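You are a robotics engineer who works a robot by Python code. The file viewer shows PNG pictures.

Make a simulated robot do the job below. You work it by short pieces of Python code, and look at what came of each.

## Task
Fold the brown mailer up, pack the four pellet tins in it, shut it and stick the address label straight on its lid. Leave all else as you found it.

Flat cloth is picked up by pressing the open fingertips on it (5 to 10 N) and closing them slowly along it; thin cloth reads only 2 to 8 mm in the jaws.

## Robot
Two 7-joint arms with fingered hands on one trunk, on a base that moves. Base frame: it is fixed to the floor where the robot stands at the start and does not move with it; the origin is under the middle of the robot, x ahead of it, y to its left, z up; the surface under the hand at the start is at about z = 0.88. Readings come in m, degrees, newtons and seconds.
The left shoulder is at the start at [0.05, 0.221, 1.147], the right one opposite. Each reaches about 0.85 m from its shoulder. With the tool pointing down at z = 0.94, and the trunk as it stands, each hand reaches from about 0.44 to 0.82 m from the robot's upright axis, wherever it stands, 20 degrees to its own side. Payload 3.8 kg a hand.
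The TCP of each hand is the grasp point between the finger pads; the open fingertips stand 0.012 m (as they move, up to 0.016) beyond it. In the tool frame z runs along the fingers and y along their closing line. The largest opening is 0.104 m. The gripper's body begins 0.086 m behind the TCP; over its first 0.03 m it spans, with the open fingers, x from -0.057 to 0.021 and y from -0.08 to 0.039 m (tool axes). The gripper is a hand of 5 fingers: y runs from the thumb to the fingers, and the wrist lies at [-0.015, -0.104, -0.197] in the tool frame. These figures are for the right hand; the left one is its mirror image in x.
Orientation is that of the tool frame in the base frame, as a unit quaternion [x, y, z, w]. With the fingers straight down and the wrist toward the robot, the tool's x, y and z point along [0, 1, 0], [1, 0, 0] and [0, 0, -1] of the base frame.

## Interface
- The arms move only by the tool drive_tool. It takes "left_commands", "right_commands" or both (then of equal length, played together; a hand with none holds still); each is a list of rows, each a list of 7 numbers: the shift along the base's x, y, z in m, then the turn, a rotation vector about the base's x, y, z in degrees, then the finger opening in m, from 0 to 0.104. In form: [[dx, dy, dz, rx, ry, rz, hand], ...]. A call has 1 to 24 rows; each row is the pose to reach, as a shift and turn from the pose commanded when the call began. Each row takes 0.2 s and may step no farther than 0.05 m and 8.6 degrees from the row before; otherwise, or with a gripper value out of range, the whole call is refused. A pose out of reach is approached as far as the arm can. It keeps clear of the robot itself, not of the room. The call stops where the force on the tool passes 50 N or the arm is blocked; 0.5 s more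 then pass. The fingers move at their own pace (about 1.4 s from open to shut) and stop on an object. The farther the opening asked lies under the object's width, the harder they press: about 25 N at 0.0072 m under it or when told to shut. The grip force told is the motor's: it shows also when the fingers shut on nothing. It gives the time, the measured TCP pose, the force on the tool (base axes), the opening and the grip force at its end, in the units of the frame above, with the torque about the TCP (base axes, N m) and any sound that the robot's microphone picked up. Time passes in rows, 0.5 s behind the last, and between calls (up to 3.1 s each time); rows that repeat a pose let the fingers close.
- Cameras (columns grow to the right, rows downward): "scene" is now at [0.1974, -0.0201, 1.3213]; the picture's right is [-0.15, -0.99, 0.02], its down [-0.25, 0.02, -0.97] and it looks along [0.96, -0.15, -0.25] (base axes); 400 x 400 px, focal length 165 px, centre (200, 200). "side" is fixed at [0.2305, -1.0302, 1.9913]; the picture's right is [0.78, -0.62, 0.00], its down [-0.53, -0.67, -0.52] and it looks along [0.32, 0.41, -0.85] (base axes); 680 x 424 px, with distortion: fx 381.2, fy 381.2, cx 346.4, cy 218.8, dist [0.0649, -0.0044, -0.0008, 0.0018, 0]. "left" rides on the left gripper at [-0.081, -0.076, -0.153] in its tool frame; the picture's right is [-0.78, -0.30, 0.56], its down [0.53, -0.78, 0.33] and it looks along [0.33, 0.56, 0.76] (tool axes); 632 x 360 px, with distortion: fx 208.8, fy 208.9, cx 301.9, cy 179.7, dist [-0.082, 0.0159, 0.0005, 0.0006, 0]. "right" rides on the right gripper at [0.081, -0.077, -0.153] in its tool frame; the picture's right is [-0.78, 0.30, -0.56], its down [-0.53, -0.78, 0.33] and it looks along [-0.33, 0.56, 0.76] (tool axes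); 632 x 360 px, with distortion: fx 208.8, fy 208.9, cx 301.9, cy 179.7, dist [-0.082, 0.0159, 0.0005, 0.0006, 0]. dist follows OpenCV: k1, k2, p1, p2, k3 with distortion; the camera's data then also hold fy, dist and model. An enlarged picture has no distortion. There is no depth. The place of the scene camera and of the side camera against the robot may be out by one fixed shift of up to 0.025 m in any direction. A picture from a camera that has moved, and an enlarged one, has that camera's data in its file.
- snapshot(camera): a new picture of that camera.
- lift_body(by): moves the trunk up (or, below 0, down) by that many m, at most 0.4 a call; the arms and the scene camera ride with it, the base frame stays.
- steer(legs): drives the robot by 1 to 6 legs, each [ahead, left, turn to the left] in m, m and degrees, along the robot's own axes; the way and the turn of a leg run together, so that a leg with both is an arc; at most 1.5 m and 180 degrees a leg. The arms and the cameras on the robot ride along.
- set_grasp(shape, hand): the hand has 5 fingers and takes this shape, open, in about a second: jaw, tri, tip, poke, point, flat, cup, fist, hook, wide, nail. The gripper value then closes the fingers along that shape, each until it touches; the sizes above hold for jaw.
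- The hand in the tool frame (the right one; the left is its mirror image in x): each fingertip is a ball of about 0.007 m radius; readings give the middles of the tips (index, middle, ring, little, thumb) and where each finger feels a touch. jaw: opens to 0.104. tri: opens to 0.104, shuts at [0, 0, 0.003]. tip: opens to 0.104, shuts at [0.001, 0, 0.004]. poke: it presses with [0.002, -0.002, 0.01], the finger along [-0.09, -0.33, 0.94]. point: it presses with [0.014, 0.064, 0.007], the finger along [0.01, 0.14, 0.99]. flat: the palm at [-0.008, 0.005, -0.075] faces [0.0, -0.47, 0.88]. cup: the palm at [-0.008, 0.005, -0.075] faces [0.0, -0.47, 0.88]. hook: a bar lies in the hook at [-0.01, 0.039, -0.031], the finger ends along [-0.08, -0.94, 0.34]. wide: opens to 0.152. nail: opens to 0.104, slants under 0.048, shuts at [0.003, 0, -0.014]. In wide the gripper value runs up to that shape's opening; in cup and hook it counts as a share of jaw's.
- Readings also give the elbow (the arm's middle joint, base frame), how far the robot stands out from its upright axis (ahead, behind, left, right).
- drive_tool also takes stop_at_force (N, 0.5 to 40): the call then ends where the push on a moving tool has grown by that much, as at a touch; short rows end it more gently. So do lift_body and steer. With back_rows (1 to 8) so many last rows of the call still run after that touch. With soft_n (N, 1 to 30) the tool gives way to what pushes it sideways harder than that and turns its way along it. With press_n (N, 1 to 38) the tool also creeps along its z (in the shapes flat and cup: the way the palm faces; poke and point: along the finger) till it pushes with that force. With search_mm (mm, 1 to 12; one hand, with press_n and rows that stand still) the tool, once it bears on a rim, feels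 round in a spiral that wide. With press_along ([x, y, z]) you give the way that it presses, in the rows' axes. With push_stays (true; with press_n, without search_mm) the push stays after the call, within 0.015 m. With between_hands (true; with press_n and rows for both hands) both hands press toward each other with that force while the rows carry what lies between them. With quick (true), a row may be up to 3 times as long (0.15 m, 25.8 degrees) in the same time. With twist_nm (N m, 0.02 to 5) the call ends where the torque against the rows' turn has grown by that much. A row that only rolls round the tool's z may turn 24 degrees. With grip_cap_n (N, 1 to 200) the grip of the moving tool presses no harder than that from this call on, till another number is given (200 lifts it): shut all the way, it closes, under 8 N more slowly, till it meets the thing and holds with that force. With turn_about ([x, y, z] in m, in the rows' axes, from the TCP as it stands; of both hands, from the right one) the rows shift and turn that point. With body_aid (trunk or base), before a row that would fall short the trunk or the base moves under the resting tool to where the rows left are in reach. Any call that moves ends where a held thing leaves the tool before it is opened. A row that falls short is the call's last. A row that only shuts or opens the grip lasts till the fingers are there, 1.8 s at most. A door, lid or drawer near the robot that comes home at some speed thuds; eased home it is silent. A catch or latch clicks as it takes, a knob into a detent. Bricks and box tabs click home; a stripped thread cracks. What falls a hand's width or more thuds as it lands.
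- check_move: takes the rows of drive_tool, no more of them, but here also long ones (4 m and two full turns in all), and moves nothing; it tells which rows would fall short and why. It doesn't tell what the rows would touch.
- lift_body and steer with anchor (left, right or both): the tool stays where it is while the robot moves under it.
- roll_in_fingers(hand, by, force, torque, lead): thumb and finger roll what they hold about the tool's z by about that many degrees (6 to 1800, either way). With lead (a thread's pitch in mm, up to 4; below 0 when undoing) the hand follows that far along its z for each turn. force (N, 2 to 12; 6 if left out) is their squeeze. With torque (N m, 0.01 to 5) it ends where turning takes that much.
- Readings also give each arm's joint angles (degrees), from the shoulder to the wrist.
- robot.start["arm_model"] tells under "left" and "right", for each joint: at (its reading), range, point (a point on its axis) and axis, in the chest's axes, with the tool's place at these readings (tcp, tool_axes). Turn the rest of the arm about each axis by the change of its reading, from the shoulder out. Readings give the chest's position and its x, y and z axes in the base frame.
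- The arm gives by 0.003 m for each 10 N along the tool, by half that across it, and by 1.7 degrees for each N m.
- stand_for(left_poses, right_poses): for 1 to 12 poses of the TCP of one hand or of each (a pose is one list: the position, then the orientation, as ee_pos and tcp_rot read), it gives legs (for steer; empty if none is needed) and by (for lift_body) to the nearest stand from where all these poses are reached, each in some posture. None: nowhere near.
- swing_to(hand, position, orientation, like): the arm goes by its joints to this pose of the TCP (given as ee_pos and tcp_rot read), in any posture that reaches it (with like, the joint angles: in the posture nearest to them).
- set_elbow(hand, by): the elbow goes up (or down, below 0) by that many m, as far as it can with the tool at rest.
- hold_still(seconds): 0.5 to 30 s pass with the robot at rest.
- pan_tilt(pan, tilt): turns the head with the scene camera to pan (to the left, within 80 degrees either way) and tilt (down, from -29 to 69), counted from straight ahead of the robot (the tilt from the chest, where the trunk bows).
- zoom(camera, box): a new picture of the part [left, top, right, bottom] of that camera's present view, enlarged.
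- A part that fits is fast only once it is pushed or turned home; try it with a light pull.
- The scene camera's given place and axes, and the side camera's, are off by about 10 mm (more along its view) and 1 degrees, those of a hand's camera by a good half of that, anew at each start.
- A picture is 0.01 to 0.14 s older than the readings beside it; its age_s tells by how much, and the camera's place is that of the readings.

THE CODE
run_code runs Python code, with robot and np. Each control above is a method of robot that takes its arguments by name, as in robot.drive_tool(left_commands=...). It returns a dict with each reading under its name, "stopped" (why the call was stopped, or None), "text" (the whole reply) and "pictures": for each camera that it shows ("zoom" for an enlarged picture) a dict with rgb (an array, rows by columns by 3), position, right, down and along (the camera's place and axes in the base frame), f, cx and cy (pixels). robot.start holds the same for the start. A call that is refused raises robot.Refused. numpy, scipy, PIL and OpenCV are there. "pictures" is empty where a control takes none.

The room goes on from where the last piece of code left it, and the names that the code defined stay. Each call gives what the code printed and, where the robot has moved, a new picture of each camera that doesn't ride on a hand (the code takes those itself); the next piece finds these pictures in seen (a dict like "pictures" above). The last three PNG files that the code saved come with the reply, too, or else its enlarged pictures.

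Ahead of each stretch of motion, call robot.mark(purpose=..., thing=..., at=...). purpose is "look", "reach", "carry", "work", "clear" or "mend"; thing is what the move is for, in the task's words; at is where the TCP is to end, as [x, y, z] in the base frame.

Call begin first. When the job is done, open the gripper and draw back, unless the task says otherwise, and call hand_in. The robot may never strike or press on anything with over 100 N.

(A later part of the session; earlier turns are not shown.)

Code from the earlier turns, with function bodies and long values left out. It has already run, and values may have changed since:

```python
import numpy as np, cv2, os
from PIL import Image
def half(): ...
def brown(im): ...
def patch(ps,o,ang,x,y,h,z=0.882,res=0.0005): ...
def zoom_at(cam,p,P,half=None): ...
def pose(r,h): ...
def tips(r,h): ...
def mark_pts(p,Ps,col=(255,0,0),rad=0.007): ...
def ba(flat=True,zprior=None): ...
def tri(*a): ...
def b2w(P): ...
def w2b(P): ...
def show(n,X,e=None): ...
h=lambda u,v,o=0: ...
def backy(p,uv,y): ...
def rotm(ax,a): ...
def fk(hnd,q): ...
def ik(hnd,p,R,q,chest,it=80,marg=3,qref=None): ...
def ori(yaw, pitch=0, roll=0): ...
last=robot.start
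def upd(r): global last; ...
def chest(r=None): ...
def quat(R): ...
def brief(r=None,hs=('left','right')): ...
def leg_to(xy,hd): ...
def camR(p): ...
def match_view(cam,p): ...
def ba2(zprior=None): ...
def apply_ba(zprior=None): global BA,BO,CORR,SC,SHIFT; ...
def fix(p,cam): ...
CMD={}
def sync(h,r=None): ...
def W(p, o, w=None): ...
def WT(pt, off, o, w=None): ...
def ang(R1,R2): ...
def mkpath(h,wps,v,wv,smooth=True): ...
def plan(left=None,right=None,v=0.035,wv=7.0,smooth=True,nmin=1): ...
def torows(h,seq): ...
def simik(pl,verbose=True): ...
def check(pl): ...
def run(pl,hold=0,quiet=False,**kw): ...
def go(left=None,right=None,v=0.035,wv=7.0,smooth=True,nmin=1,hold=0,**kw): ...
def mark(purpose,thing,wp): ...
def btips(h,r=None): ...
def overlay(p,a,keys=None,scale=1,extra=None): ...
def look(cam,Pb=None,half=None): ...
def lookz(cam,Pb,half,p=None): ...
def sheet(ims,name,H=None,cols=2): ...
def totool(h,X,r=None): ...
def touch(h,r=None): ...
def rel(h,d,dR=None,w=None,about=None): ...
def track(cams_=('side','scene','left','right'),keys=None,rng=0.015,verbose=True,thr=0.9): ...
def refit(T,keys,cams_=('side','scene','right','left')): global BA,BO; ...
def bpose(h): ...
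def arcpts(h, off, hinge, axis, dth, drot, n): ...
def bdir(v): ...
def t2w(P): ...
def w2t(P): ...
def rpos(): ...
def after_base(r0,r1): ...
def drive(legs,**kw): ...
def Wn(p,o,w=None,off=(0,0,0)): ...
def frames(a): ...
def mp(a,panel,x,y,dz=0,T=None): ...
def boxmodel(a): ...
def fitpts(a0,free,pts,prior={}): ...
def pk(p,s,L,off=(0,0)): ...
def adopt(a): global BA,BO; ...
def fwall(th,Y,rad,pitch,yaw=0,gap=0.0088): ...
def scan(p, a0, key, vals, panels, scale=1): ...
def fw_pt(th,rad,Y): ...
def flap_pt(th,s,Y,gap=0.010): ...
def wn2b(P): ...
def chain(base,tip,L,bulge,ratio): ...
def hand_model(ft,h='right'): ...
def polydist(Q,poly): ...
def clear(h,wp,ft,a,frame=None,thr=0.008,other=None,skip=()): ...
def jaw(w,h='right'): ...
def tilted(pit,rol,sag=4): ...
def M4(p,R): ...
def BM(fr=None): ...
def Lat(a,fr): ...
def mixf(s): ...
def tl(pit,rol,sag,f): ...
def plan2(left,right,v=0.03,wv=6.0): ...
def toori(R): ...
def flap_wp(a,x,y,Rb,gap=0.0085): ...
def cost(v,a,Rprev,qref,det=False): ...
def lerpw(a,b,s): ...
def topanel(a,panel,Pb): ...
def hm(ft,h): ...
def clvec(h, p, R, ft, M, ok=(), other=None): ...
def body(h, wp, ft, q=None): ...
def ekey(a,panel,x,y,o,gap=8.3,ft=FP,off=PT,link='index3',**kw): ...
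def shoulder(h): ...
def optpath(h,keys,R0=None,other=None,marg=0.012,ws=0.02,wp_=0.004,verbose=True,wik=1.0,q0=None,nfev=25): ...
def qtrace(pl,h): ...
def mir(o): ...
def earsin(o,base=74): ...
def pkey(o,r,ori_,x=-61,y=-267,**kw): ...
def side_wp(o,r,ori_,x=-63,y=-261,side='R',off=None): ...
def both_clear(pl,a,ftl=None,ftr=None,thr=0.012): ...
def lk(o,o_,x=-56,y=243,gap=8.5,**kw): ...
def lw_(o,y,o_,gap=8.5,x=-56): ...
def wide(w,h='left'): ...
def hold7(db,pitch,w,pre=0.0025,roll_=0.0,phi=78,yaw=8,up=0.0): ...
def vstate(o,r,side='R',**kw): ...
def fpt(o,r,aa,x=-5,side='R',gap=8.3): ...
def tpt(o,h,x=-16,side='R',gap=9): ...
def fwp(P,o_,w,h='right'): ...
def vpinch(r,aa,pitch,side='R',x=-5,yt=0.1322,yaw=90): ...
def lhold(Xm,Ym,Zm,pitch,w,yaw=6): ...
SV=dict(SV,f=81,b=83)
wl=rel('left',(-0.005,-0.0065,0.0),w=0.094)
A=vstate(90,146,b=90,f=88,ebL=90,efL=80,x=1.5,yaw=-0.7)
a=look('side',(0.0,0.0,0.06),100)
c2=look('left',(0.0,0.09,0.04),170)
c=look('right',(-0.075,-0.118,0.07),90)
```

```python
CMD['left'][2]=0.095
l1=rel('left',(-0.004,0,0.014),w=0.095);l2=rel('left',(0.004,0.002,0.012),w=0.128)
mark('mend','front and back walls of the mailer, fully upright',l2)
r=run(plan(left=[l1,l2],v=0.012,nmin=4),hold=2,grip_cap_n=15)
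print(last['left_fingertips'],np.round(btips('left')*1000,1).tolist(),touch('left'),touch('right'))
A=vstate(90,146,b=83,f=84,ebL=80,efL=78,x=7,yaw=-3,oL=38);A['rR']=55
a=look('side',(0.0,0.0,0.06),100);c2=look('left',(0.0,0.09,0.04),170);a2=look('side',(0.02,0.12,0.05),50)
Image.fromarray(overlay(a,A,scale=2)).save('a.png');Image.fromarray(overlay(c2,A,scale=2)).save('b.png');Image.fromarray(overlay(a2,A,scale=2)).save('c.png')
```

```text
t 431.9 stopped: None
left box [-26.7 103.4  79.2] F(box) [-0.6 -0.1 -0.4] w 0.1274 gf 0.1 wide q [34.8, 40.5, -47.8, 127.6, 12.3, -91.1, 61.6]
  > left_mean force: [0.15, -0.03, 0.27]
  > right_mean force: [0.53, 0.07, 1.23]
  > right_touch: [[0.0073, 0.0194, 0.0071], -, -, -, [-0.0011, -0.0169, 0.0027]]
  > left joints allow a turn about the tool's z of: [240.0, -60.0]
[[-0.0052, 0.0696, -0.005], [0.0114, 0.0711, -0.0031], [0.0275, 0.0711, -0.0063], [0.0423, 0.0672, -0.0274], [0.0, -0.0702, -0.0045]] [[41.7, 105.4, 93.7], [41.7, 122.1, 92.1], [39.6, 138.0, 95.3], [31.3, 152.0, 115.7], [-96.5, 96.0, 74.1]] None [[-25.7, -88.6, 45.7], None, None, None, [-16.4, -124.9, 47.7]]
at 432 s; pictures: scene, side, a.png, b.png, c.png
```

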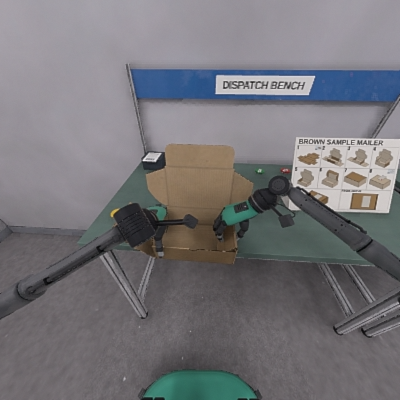

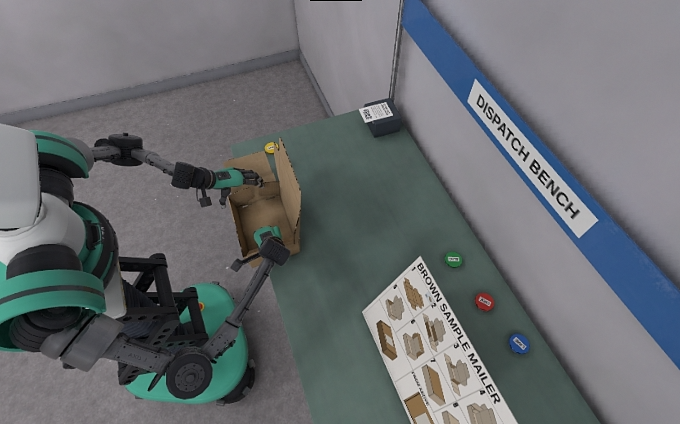

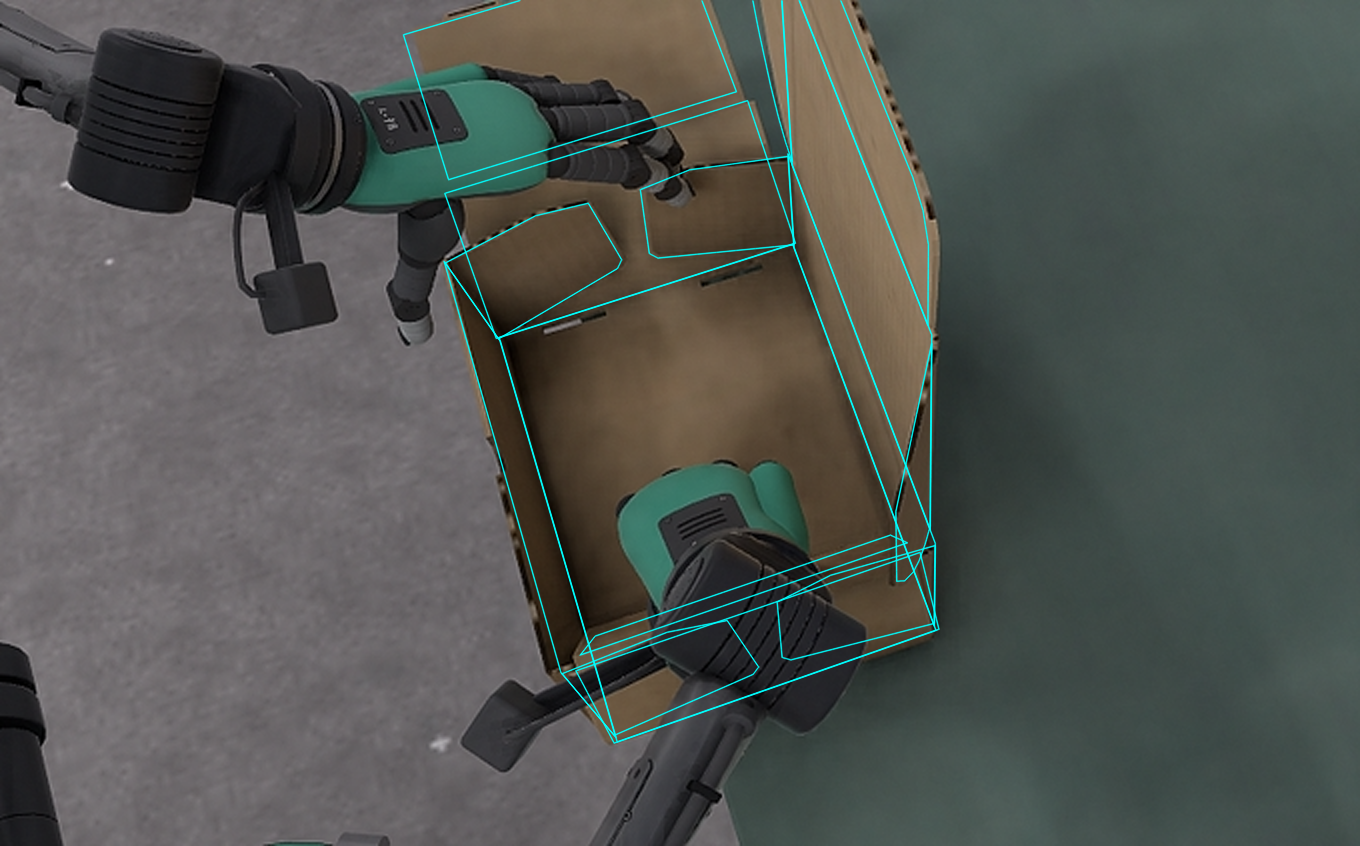

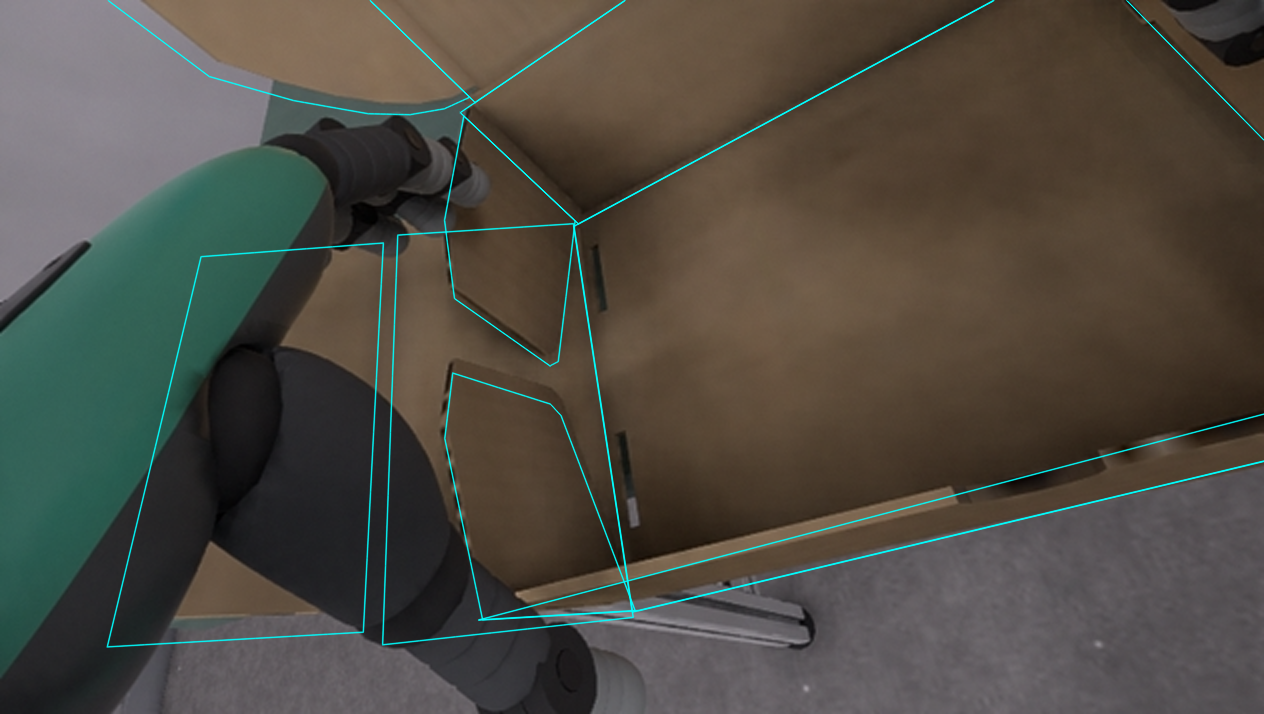

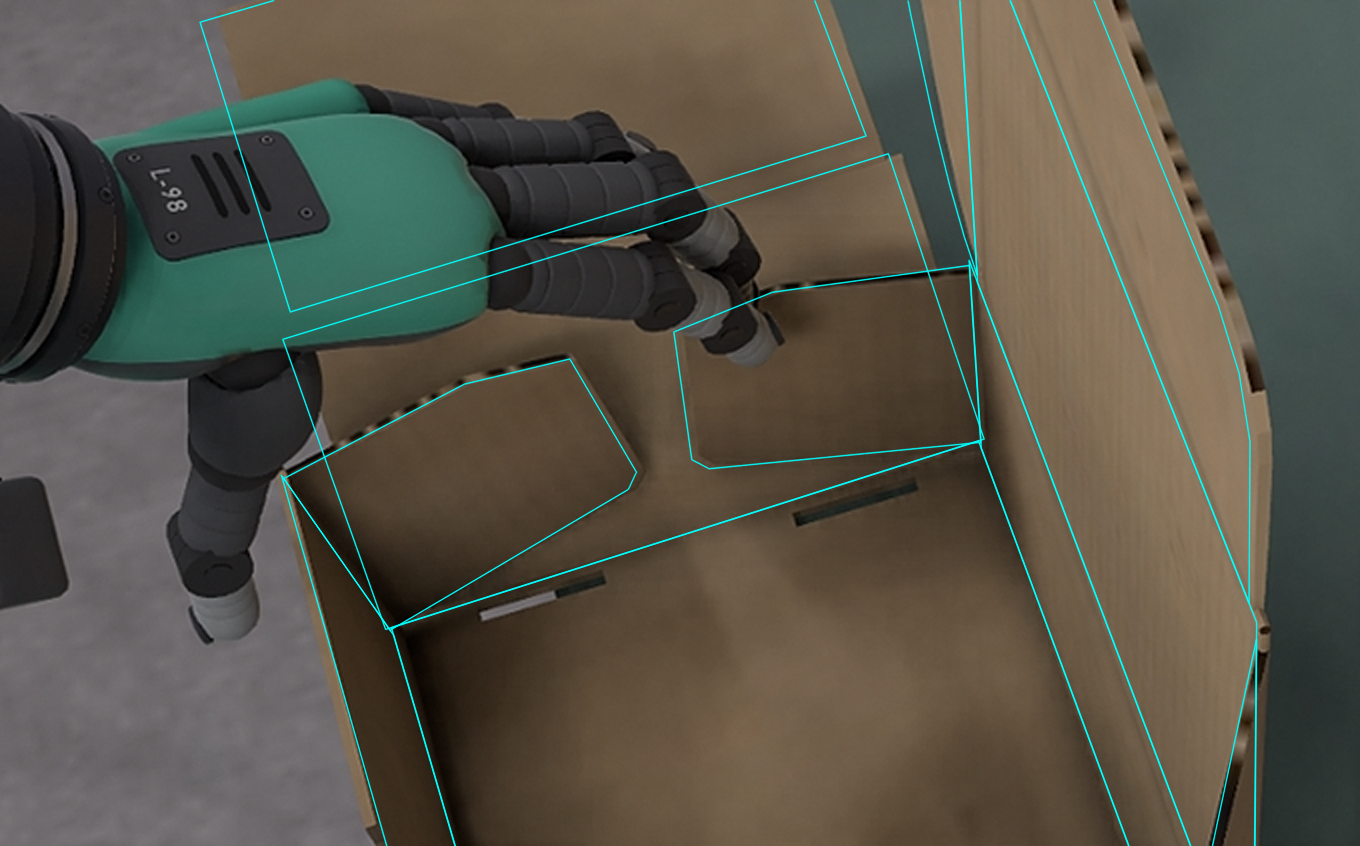

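```python
_=adopt(dict(x=7.5,y=-1,yaw=-3.7));SV=dict(SV,f=83,b=83,ebL=80,efL=78,oL=38)
def earpt(b,phi,s=42): return mp(dict(SV,b=b,ebL=phi),'ebL',78+75-3.5*s/48.5,118.5+s)
w7=0.138
P7=earpt(83,80);P8=earpt(90,89);print(P7,P8)
l0=lhold(P7[0]-0.002,P7[1],P7[2]+0.016,8,w7,yaw=6);l1=lhold(P7[0],P7[1],P7[2]+0.0072-0.0015,7.5,w7,yaw=6)
l2=lhold((P7[0]+P8[0])/2,(P7[1]+P8[1])/2-0.001,(P7[2]+P8[2])/2+0.0072-0.0015,7.5,w7,yaw=15);l3=lhold(P8[0],P8[1],P8[2]+0.0072-0.002,7.5,w7,yaw=26)
q=np.array(last['left_joint angles'])
for l_,A_ in zip((l0,l1,l2,l3),(SV,SV,dict(SV,b=86,f=84),dict(SV,b=90,f=88,ebL=89))):
    q,e,_=ik('left',l_[0],l_[1],q,chest(),marg=2)
    print(np.round(w2b(l_[0]+wide(l_[2])[[1,4]]@l_[1].T)*1000,1).tolist(),clear('left',l_,wide(l_[2]),A_,thr=0.012,other=('right',CMD['right'],last['right_fingertips'])),np.round(q))
mark('mend','front and back walls of the mailer, fully upright',l3)
r=run(plan(left=[l0],v=0.012,nmin=3),hold=1,quiet=True);print(last['left_gripper_width'],touch('left'))
r=run(plan(left=[l1],v=0.005,nmin=2),hold=1)
print(touch('left'),np.round(btips('left')*1000,1).tolist())
```

```text
[0.0464 0.1276 0.0786] [0.0365 0.1209 0.074 ]
[[44.4, 127.6, 94.6], [-105.6, 101.1, 74.1]] {'thumb3-f': 8, 'middle3-ebL': 7} [ 35.  43. -46. 126.  16. -86.  58.]
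[[46.4, 127.6, 84.3], [-103.8, 101.1, 65.2]] {'thumb3-f': 8, 'ring3-ebL': 10, 'middle3-ebL': -3, 'index3-ebL': 9} [ 35.  42. -47. 125.  16. -84.  58.]
[[41.4, 123.2, 82.0], [-102.7, 73.6, 62.9]] {'thumb2-f': 11, 'thumb3-f': 8, 'middle3-ebL': -2, 'ring3-ebL': 6} [ 36.  36. -50. 123.   8. -94.  65.]
[[36.5, 120.9, 79.2], [-95.5, 44.7, 60.1]] {'thumb2-f': 7, 'thumb3-f': 5, 'ring3-ebL': 10, 'middle3-ebL': -3, 'index3-ebL': 8} [  38.   28.  -53.  118.    1. -103.   72.]
0.138 None
t 433.6 stopped: None
left box [-28.6 108.8  67.2] F(box) [-1.2 -0.3  4. ] w 0.1389 gf 0.0 wide q [34.2, 42.3, -46.9, 125.0, 14.7, -84.7, 58.1]
  > left_touch: [-, [0.0107, 0.0797, -0.0013], -, -, [0.0009, -0.0611, -0.0204]]
  > right_touch: [[0.0074, 0.0198, 0.007], -, -, -, [-0.0007, -0.0171, 0.0032]]
  > left joints allow a turn about the tool's z of: [230.0, -40.0]
[None, [48.6, 127.9, 79.5], None, None, [-91.6, 102.9, 79.1]] [[45.3, 110.5, 84.7], [45.4, 128.0, 85.7], [43.0, 145.3, 89.1], [33.3, 160.0, 109.7], [-105.3, 100.6, 65.4]]
at 434 s; pictures: scene, side
```

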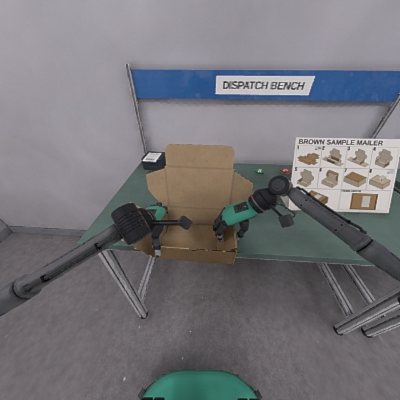

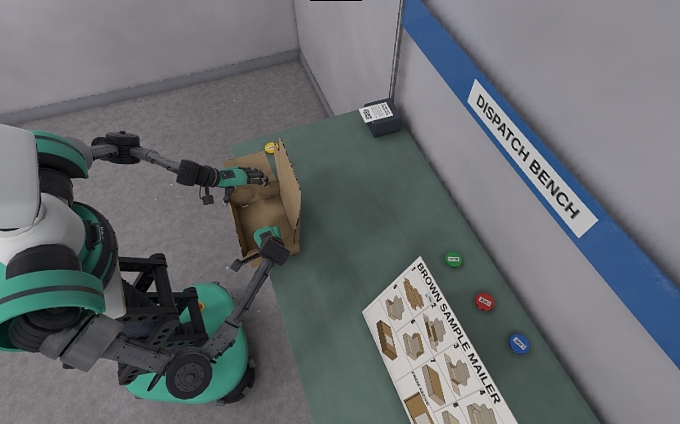

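```python
l3=lhold(P8[0]+0.0005,P8[1],P8[2]+0.0072-0.002,8,w7,yaw=27)
r=run(plan(left=[l2,l3],v=0.008,wv=2.5),hold=1)
print(touch('left'),np.round(btips('left')*1000,1).tolist(),touch('right'))
A=vstate(90,146,b=89,f=88,ebL=89,efL=82);A['rR']=55
a=look('side',(0.0,0.0,0.06),100);c2=look('left',(0.0,0.09,0.04),170);c=look('right',(-0.075,-0.118,0.07),90)
print(scan(a,A,'b',np.arange(80,94,.5),['l','dL','t']),scan(a,A,'f',np.arange(78,93,.5),['f']))
sheet([overlay(a,A),overlay(c2,A),overlay(c,A)],'s.png',H=450)
```

```text
t 436.0 stopped: None
left box [-24.6  77.5  63.9] F(box) [-1.9 -0.6  7.5] w 0.1333 gf 1.9 wide q [36.9, 27.1, -53.0, 118.0, -1.8, -103.3, 72.4]
  > left_touch: [-, [0.0102, 0.0828, -0.0004], -, -, [0.0006, -0.0567, -0.027]]
  > right_touch: [[0.0065, 0.0202, 0.0075], -, -, -, [-0.0007, -0.0189, 0.0042]]
  > left joints allow a turn about the tool's z of: [260.0, -20.0]
[None, [43.9, 122.9, 77.9], None, None, [-78.9, 51.2, 81.3]] [[40.9, 104.3, 81.9], [39.4, 120.6, 84.0], [24.5, 131.6, 81.2], [11.6, 143.4, 100.7], [-91.2, 46.3, 57.9]] [[-27.6, -89.4, 46.9], None, None, None, [-16.9, -127.8, 47.6]]
[(92.0, 2.22), (92.5, 2.13), (86.5, 2.1)] [(89.5, 1.57), (90.0, 1.56), (89.0, 1.52)]
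at 436 s; pictures: scene, side, s.png
```

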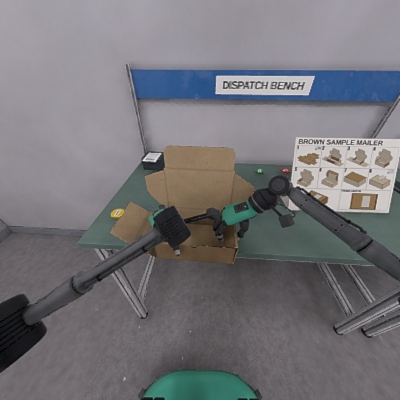

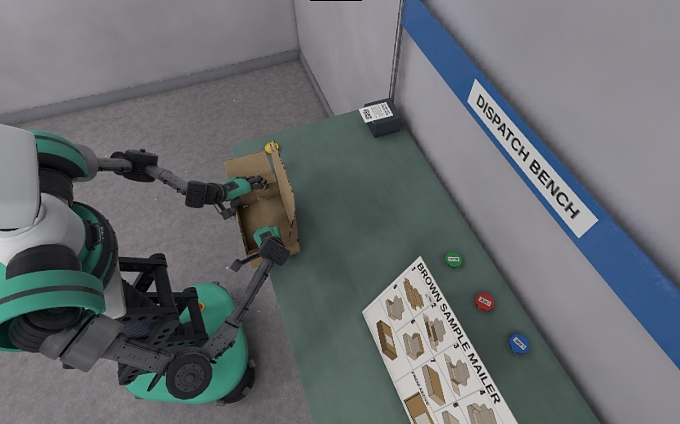

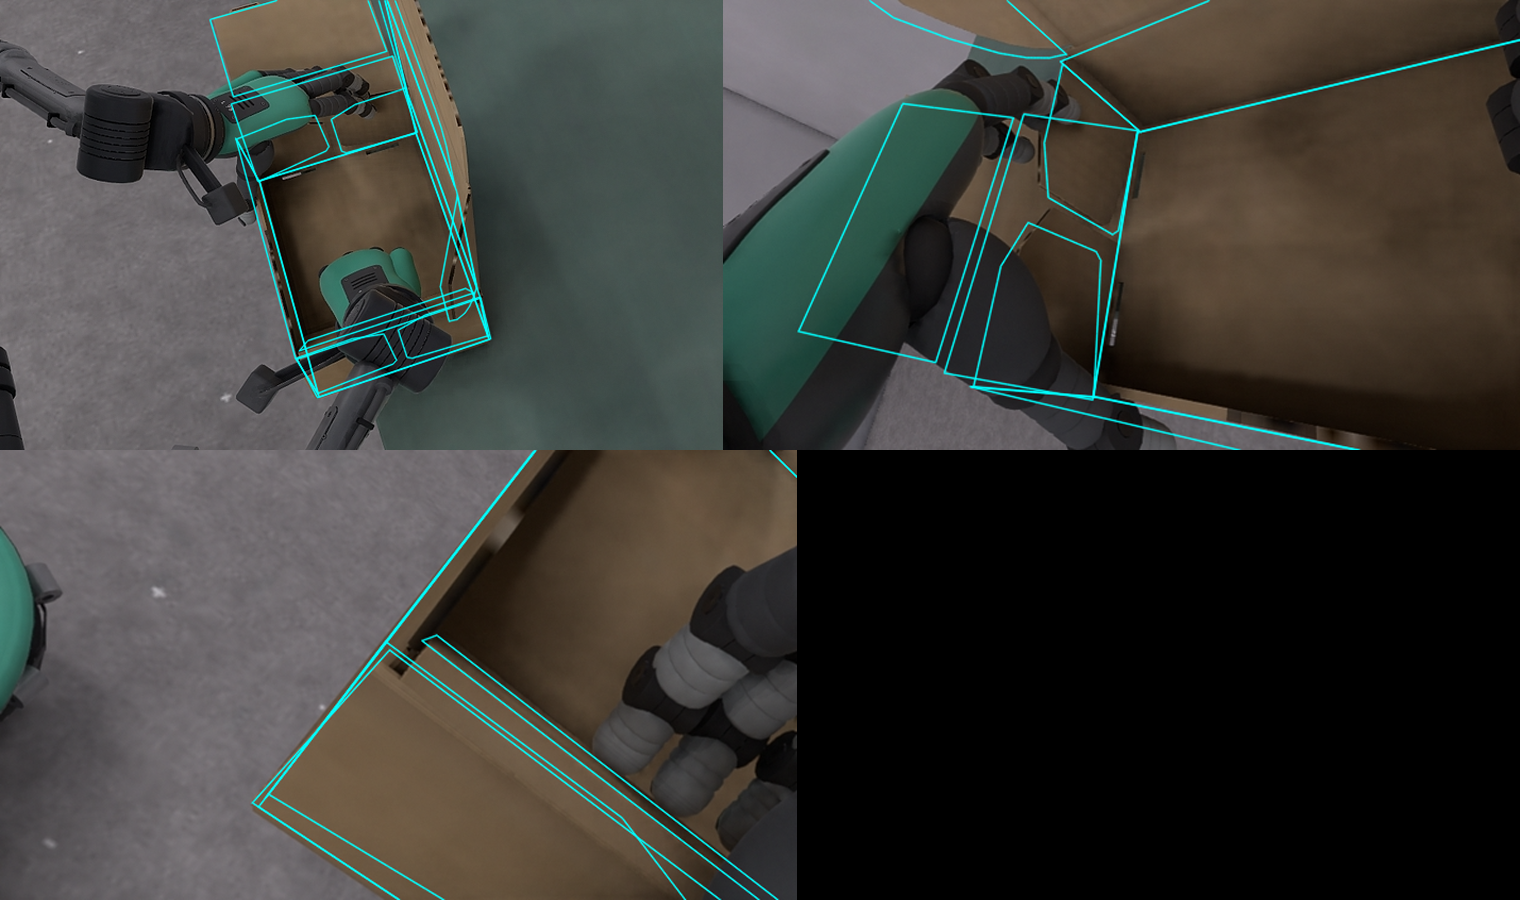

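```python
p,R=bpose('right');print(p,toori(R))
c1=W((-0.019,-0.114,0.050),(90.5,3,0),0.018);c2_=W((-0.019,-0.1185,0.049),(90,2,0),0.0)
lw_1=rel('left',(-0.0015,0,0));lw_1[2]=w7
mark('work','right inner wall of the mailer, tabs into their slots',c2_)
pl=plan2([lw_1,lw_1],[c1,c2_],v=0.002,wv=2)
pl={h:s for h,s in pl.items()};print(len(pl['right']))
r=run({'right':pl['right']},hold=7,grip_cap_n=25)
print(touch('right'),np.round(btips('right')*1000,1).tolist());brief(hs=('left',));print(touch('left'))
b=look('scene',(-0.05,-0.115,0.05),25);c=look('right',(-0.075,-0.118,0.07),90);c2=look('left',(0.0,-0.10,0.01),110)
sheet([b,c,c2],'s.png',H=450)
```

```text
[-0.017  -0.1091  0.0521] [95.1  4.  -0. ]
6
t 439.0 stopped: None
right box [ -21.1 -116.7   50.3] F(box) [-1.8  0.6  2.9] w 0.0119 gf 25.2 jaw q [46.7, 41.0, -46.5, 97.0, 85.7, -74.1, -48.4]
  > left_mean force: [0.01, -0.05, -0.09]
  > right_mean force: [-0.82, 0.82, 2.05]
  > right_touch: [[0.0035, 0.0065, 0.003], [-0.0109, 0.0073, 0.0022], -, [-0.0433, 0.0074, -0.0118], [-0.0004, -0.0022, 0.0004]]
  > right joints allow a turn about the tool's z of: [130.0, -140.0]
[[-24.6, -110.1, 47.6], [-10.3, -109.2, 48.4], None, [22.1, -109.4, 62.5], [-20.7, -118.8, 49.9]] [[-25.8, -105.0, 48.4], [-10.4, -104.7, 48.6], [5.4, -103.2, 51.5], [22.4, -105.5, 62.8], [-20.8, -123.5, 48.6]]
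t 439.0 stopped: None
left box [-26.6  77.2  59.9] F(box) [ 0.2 -0.4  0.1] w 0.1377 gf 0.0 wide q [36.8, 26.8, -52.8, 117.5, -1.3, -103.6, 72.5]
  > left_mean force: [0.01, -0.05, -0.09]
  > right_mean force: [-0.82, 0.82, 2.05]
  > right_touch: [[0.0035, 0.0065, 0.003], [-0.0109, 0.0073, 0.0022], -, [-0.0433, 0.0074, -0.0118], [-0.0004, -0.0022, 0.0004]]
  > right joints allow a turn about the tool's z of: [130.0, -140.0]
None
at 439 s; pictures: scene, side, s.png
```

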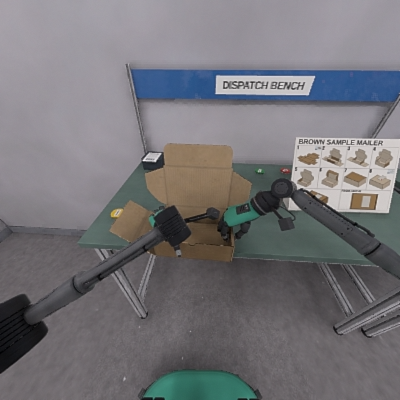

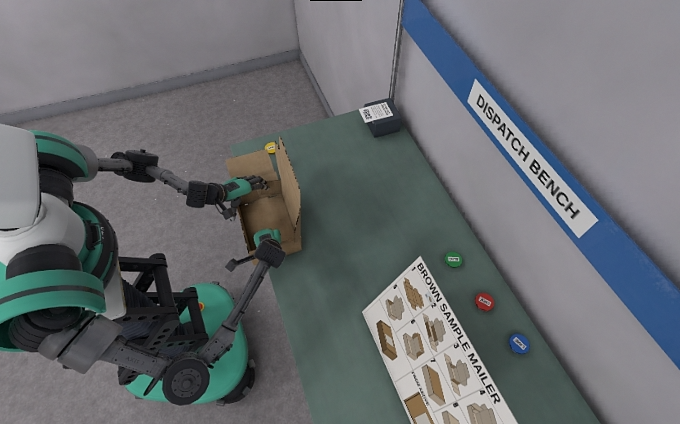

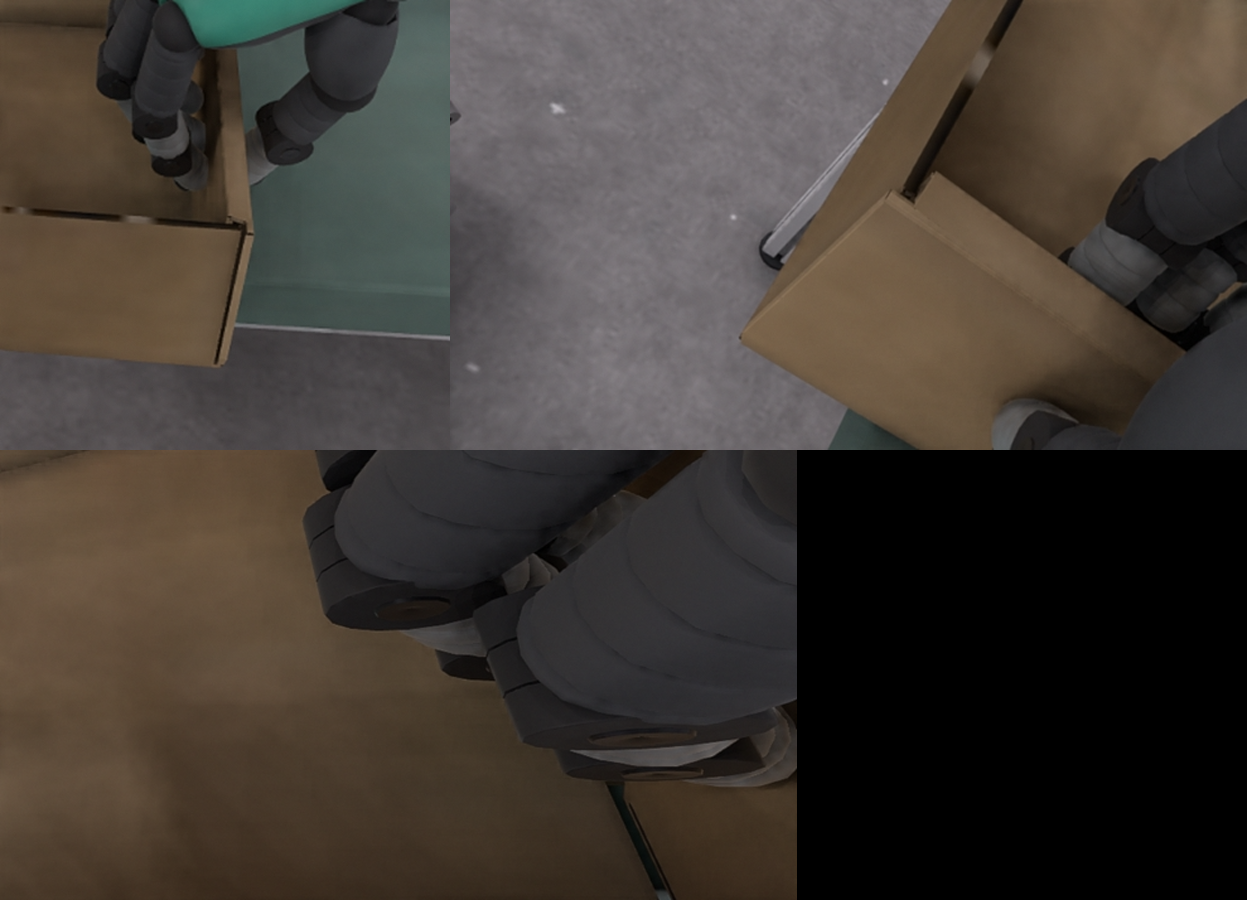

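```python
print(last['text'])
b=look('scene',(-0.07,-0.113,0.075),9);c=look('right',(-0.078,-0.113,0.078),35);c2=look('left',(-0.04,-0.11,0.003),40);c3=look('left');a=look('side',(0.0,0.0,0.06),100)
sheet([b,c,c2,c3],'s.png',H=450)
Image.fromarray(overlay(a,vstate(90,180,b=88,f=88),scale=2)).save('a.png')
```

```text
t: 439.0
left_ee_pos: [0.4067, -0.2572, 0.9392]
left_tcp_rot: [0.647, 0.759, 0.056, 0.047]
left_wrist_force: [0.1, -0.5, 0.1]
left_mean force: [0.01, -0.05, -0.09]
left_torque: [0.0, 0.0, -0.04]
left_gripper_width: 0.1377
left_gripper_force: 0.0
left_shape: wide
left_fingertips: [[-0.0064, 0.0762, -0.0079], [0.0115, 0.0762, -0.0072], [0.0271, 0.0762, -0.0113], [0.0439, 0.0712, -0.0306], [0.0002, -0.0771, -0.0091]]
left_joint angles: [36.8, 26.8, -52.8, 117.5, -1.3, -103.6, 72.5]
left_elbow: [0.192, 0.0391, 1.0175]
right_ee_pos: [0.3527, -0.4435, 0.9296]
right_tcp_rot: [0.152, 0.988, 0.016, 0.004]
right_wrist_force: [-1.5, 1.1, 2.9]
right_mean force: [-0.82, 0.82, 2.05]
right_torque: [-0.03, 0.04, 0.09]
right_gripper_width: 0.0119
right_gripper_force: 25.2
right_shape: jaw
right_fingertips: [[0.0046, 0.0116, 0.0023], [-0.0108, 0.0118, 0.0022], [-0.0266, 0.0133, -0.0006], [-0.0436, 0.0113, -0.012], [-0.0003, -0.0069, 0.0015]]
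right_touch: [[0.0035, 0.0065, 0.003], [-0.0109, 0.0073, 0.0022], -, [-0.0433, 0.0074, -0.0118], [-0.0004, -0.0022, 0.0004]]
right_joint angles: [46.7, 41.0, -46.5, 97.0, 85.7, -74.1, -48.4]
right_elbow: [0.0274, -0.6707, 1.0782]
right joints allow a turn about the tool's z of: [130.0, -140.0]
trunk travel left (down, up): [-0.306, 0.15]
robot x, y, heading: [-0.073, -0.2383, -14.0]
stands out: [0.553, 0.333, 0.399, 0.477]
chest position: [-0.0862, -0.2341, 1.2357]
chest axes: [[0.9687, -0.2407, -0.0603], [0.2411, 0.9705, -0.0001], [0.0585, -0.0145, 0.9982]]
head pan, tilt: [-0.1, 35.9]
at 439 s; pictures: s.png, a.png
```

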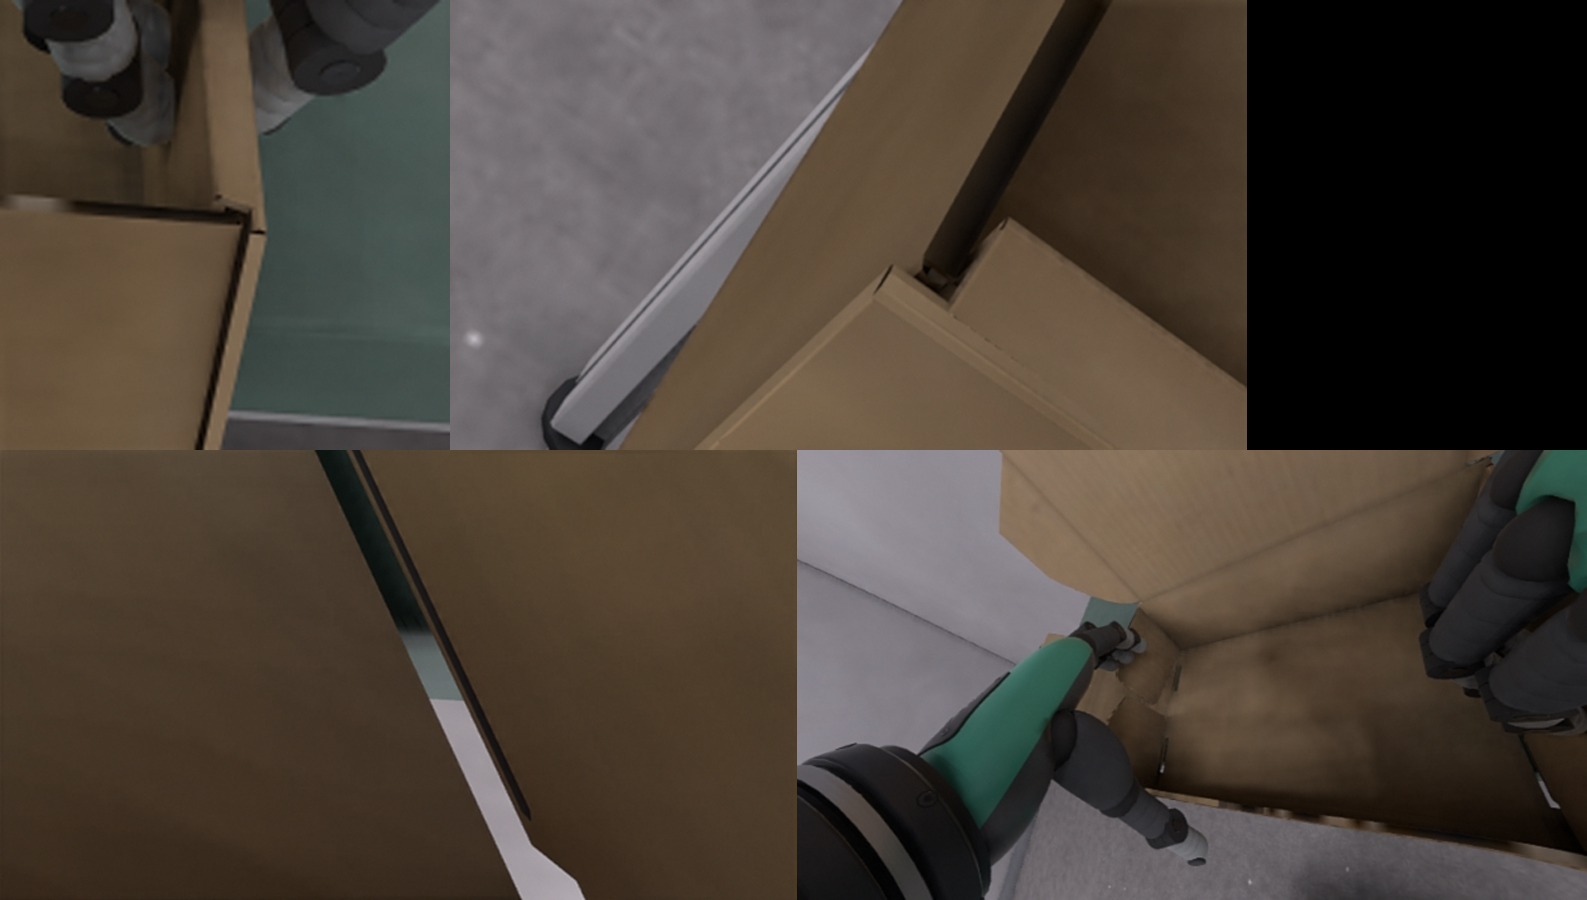

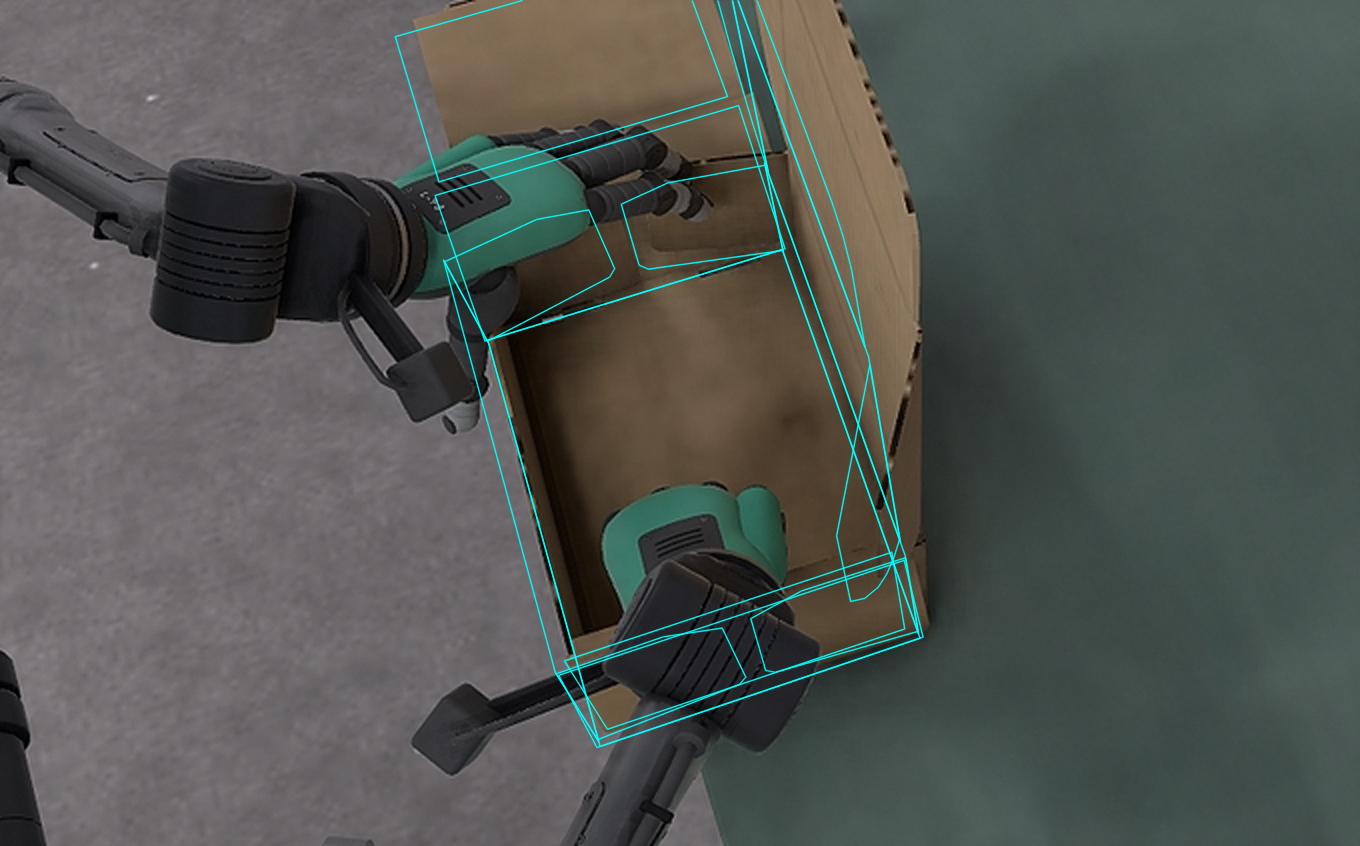

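```python
mark('work','right inner wall of the mailer, tabs into their slots',CMD['right'][0]+[0,0,-0.008])
r=run({'right':[(CMD['right'][0],CMD['right'][1],0.0)]*2},grip_cap_n=14,quiet=True)
print(last['right_gripper_force'],last['right_gripper_width'])
wd=rel('right',(0,0,-0.016),w=0.0)
r=run(plan(right=[wd],nmin=8),stop_at_force=30)
print(touch('right'),np.round(btips('right')*1000,1).tolist());brief(hs=('left',))
b=look('scene',(-0.07,-0.113,0.075),9);c=look('right',(-0.078,-0.113,0.078),35);c2=look('left',(-0.04,-0.11,0.003),40);c3=look('left')
sheet([b,c,c2,c3],'s.png',H=450)
```

```text
15.0 0.0135
  resync right [-3.2  2.5 10.3] 0.9
t 441.8 stopped: None
right box [ -22.2 -116.    43.3] F(box) [-1.5  1.4 16.7] w 0.0133 gf 13.7 jaw q [45.9, 40.8, -46.6, 96.4, 85.4, -72.9, -49.5]
  > right_touch: [[0.0058, 0.005, 0.0027], [-0.0118, 0.0052, -0.0002], [-0.028, 0.0052, -0.0002], [-0.0424, 0.0059, -0.0128], [-0.0011, -0.0037, 0.0015]]
  > right joints allow a turn about the tool's z of: [130.0, -140.0]
[[-28.0, -110.9, 40.8], [-10.4, -110.7, 43.9], [5.8, -110.6, 44.2], [20.0, -110.4, 57.0], [-21.0, -119.6, 41.7]] [[-28.3, -105.8, 41.3], [-11.5, -106.5, 42.9], [4.5, -105.1, 44.1], [19.3, -105.9, 56.6], [-21.0, -125.2, 41.0]]
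t 441.8 stopped: None
left box [-26.7  77.6  59.1] F(box) [0.3 0.8 0.1] w 0.1377 gf 0.1 wide q [36.8, 26.8, -52.8, 117.4, -1.3, -103.6, 72.5]
  > right_touch: [[0.0058, 0.005, 0.0027], [-0.0118, 0.0052, -0.0002], [-0.028, 0.0052, -0.0002], [-0.0424, 0.0059, -0.0128], [-0.0011, -0.0037, 0.0015]]
  > right joints allow a turn about the tool's z of: [130.0, -140.0]
at 442 s; pictures: scene, side, s.png
```

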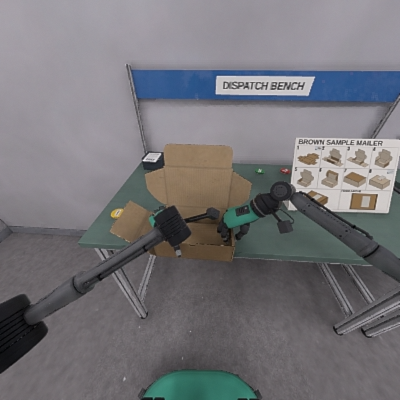

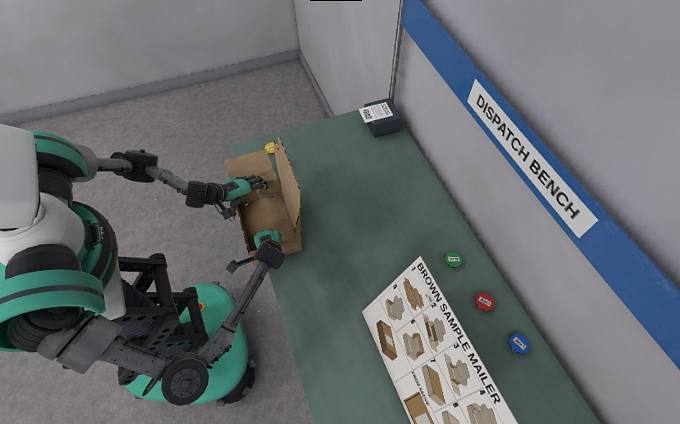

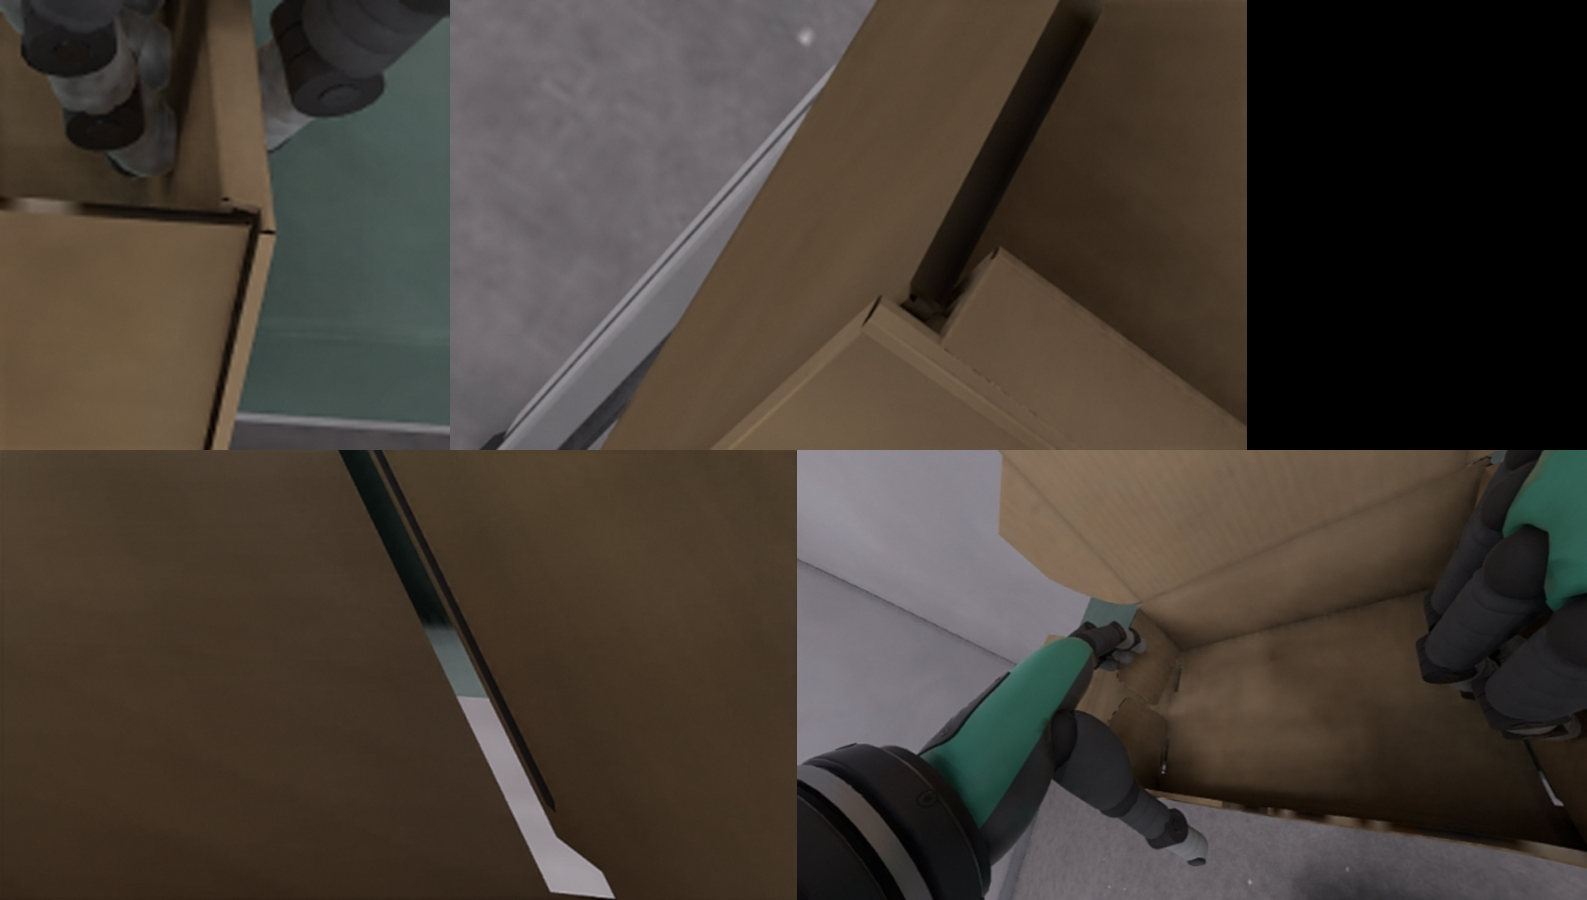

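```python
CMD['right']=list(wd)
A=vstate(90,180,b=84,f=91,x=5,y=4,ebL=80,efL=82,ebR=90,efR=90);A['rR']=62
a=look('side',(0.0,0.0,0.06),100);a3=look('side',(0.075,-0.12,0.05),28);b=look('scene',(0.0,0.0,0.06),62);c2=look('left',(0.07,-0.11,0.07),70)
Image.fromarray(overlay(a,A,scale=2)).save('a.png');sheet([a3,c2],'b.png',H=500);Image.fromarray(overlay(b,A,scale=2.5)).save('c.png')
```

```text
at 442 s; pictures: a.png, b.png, c.png
```

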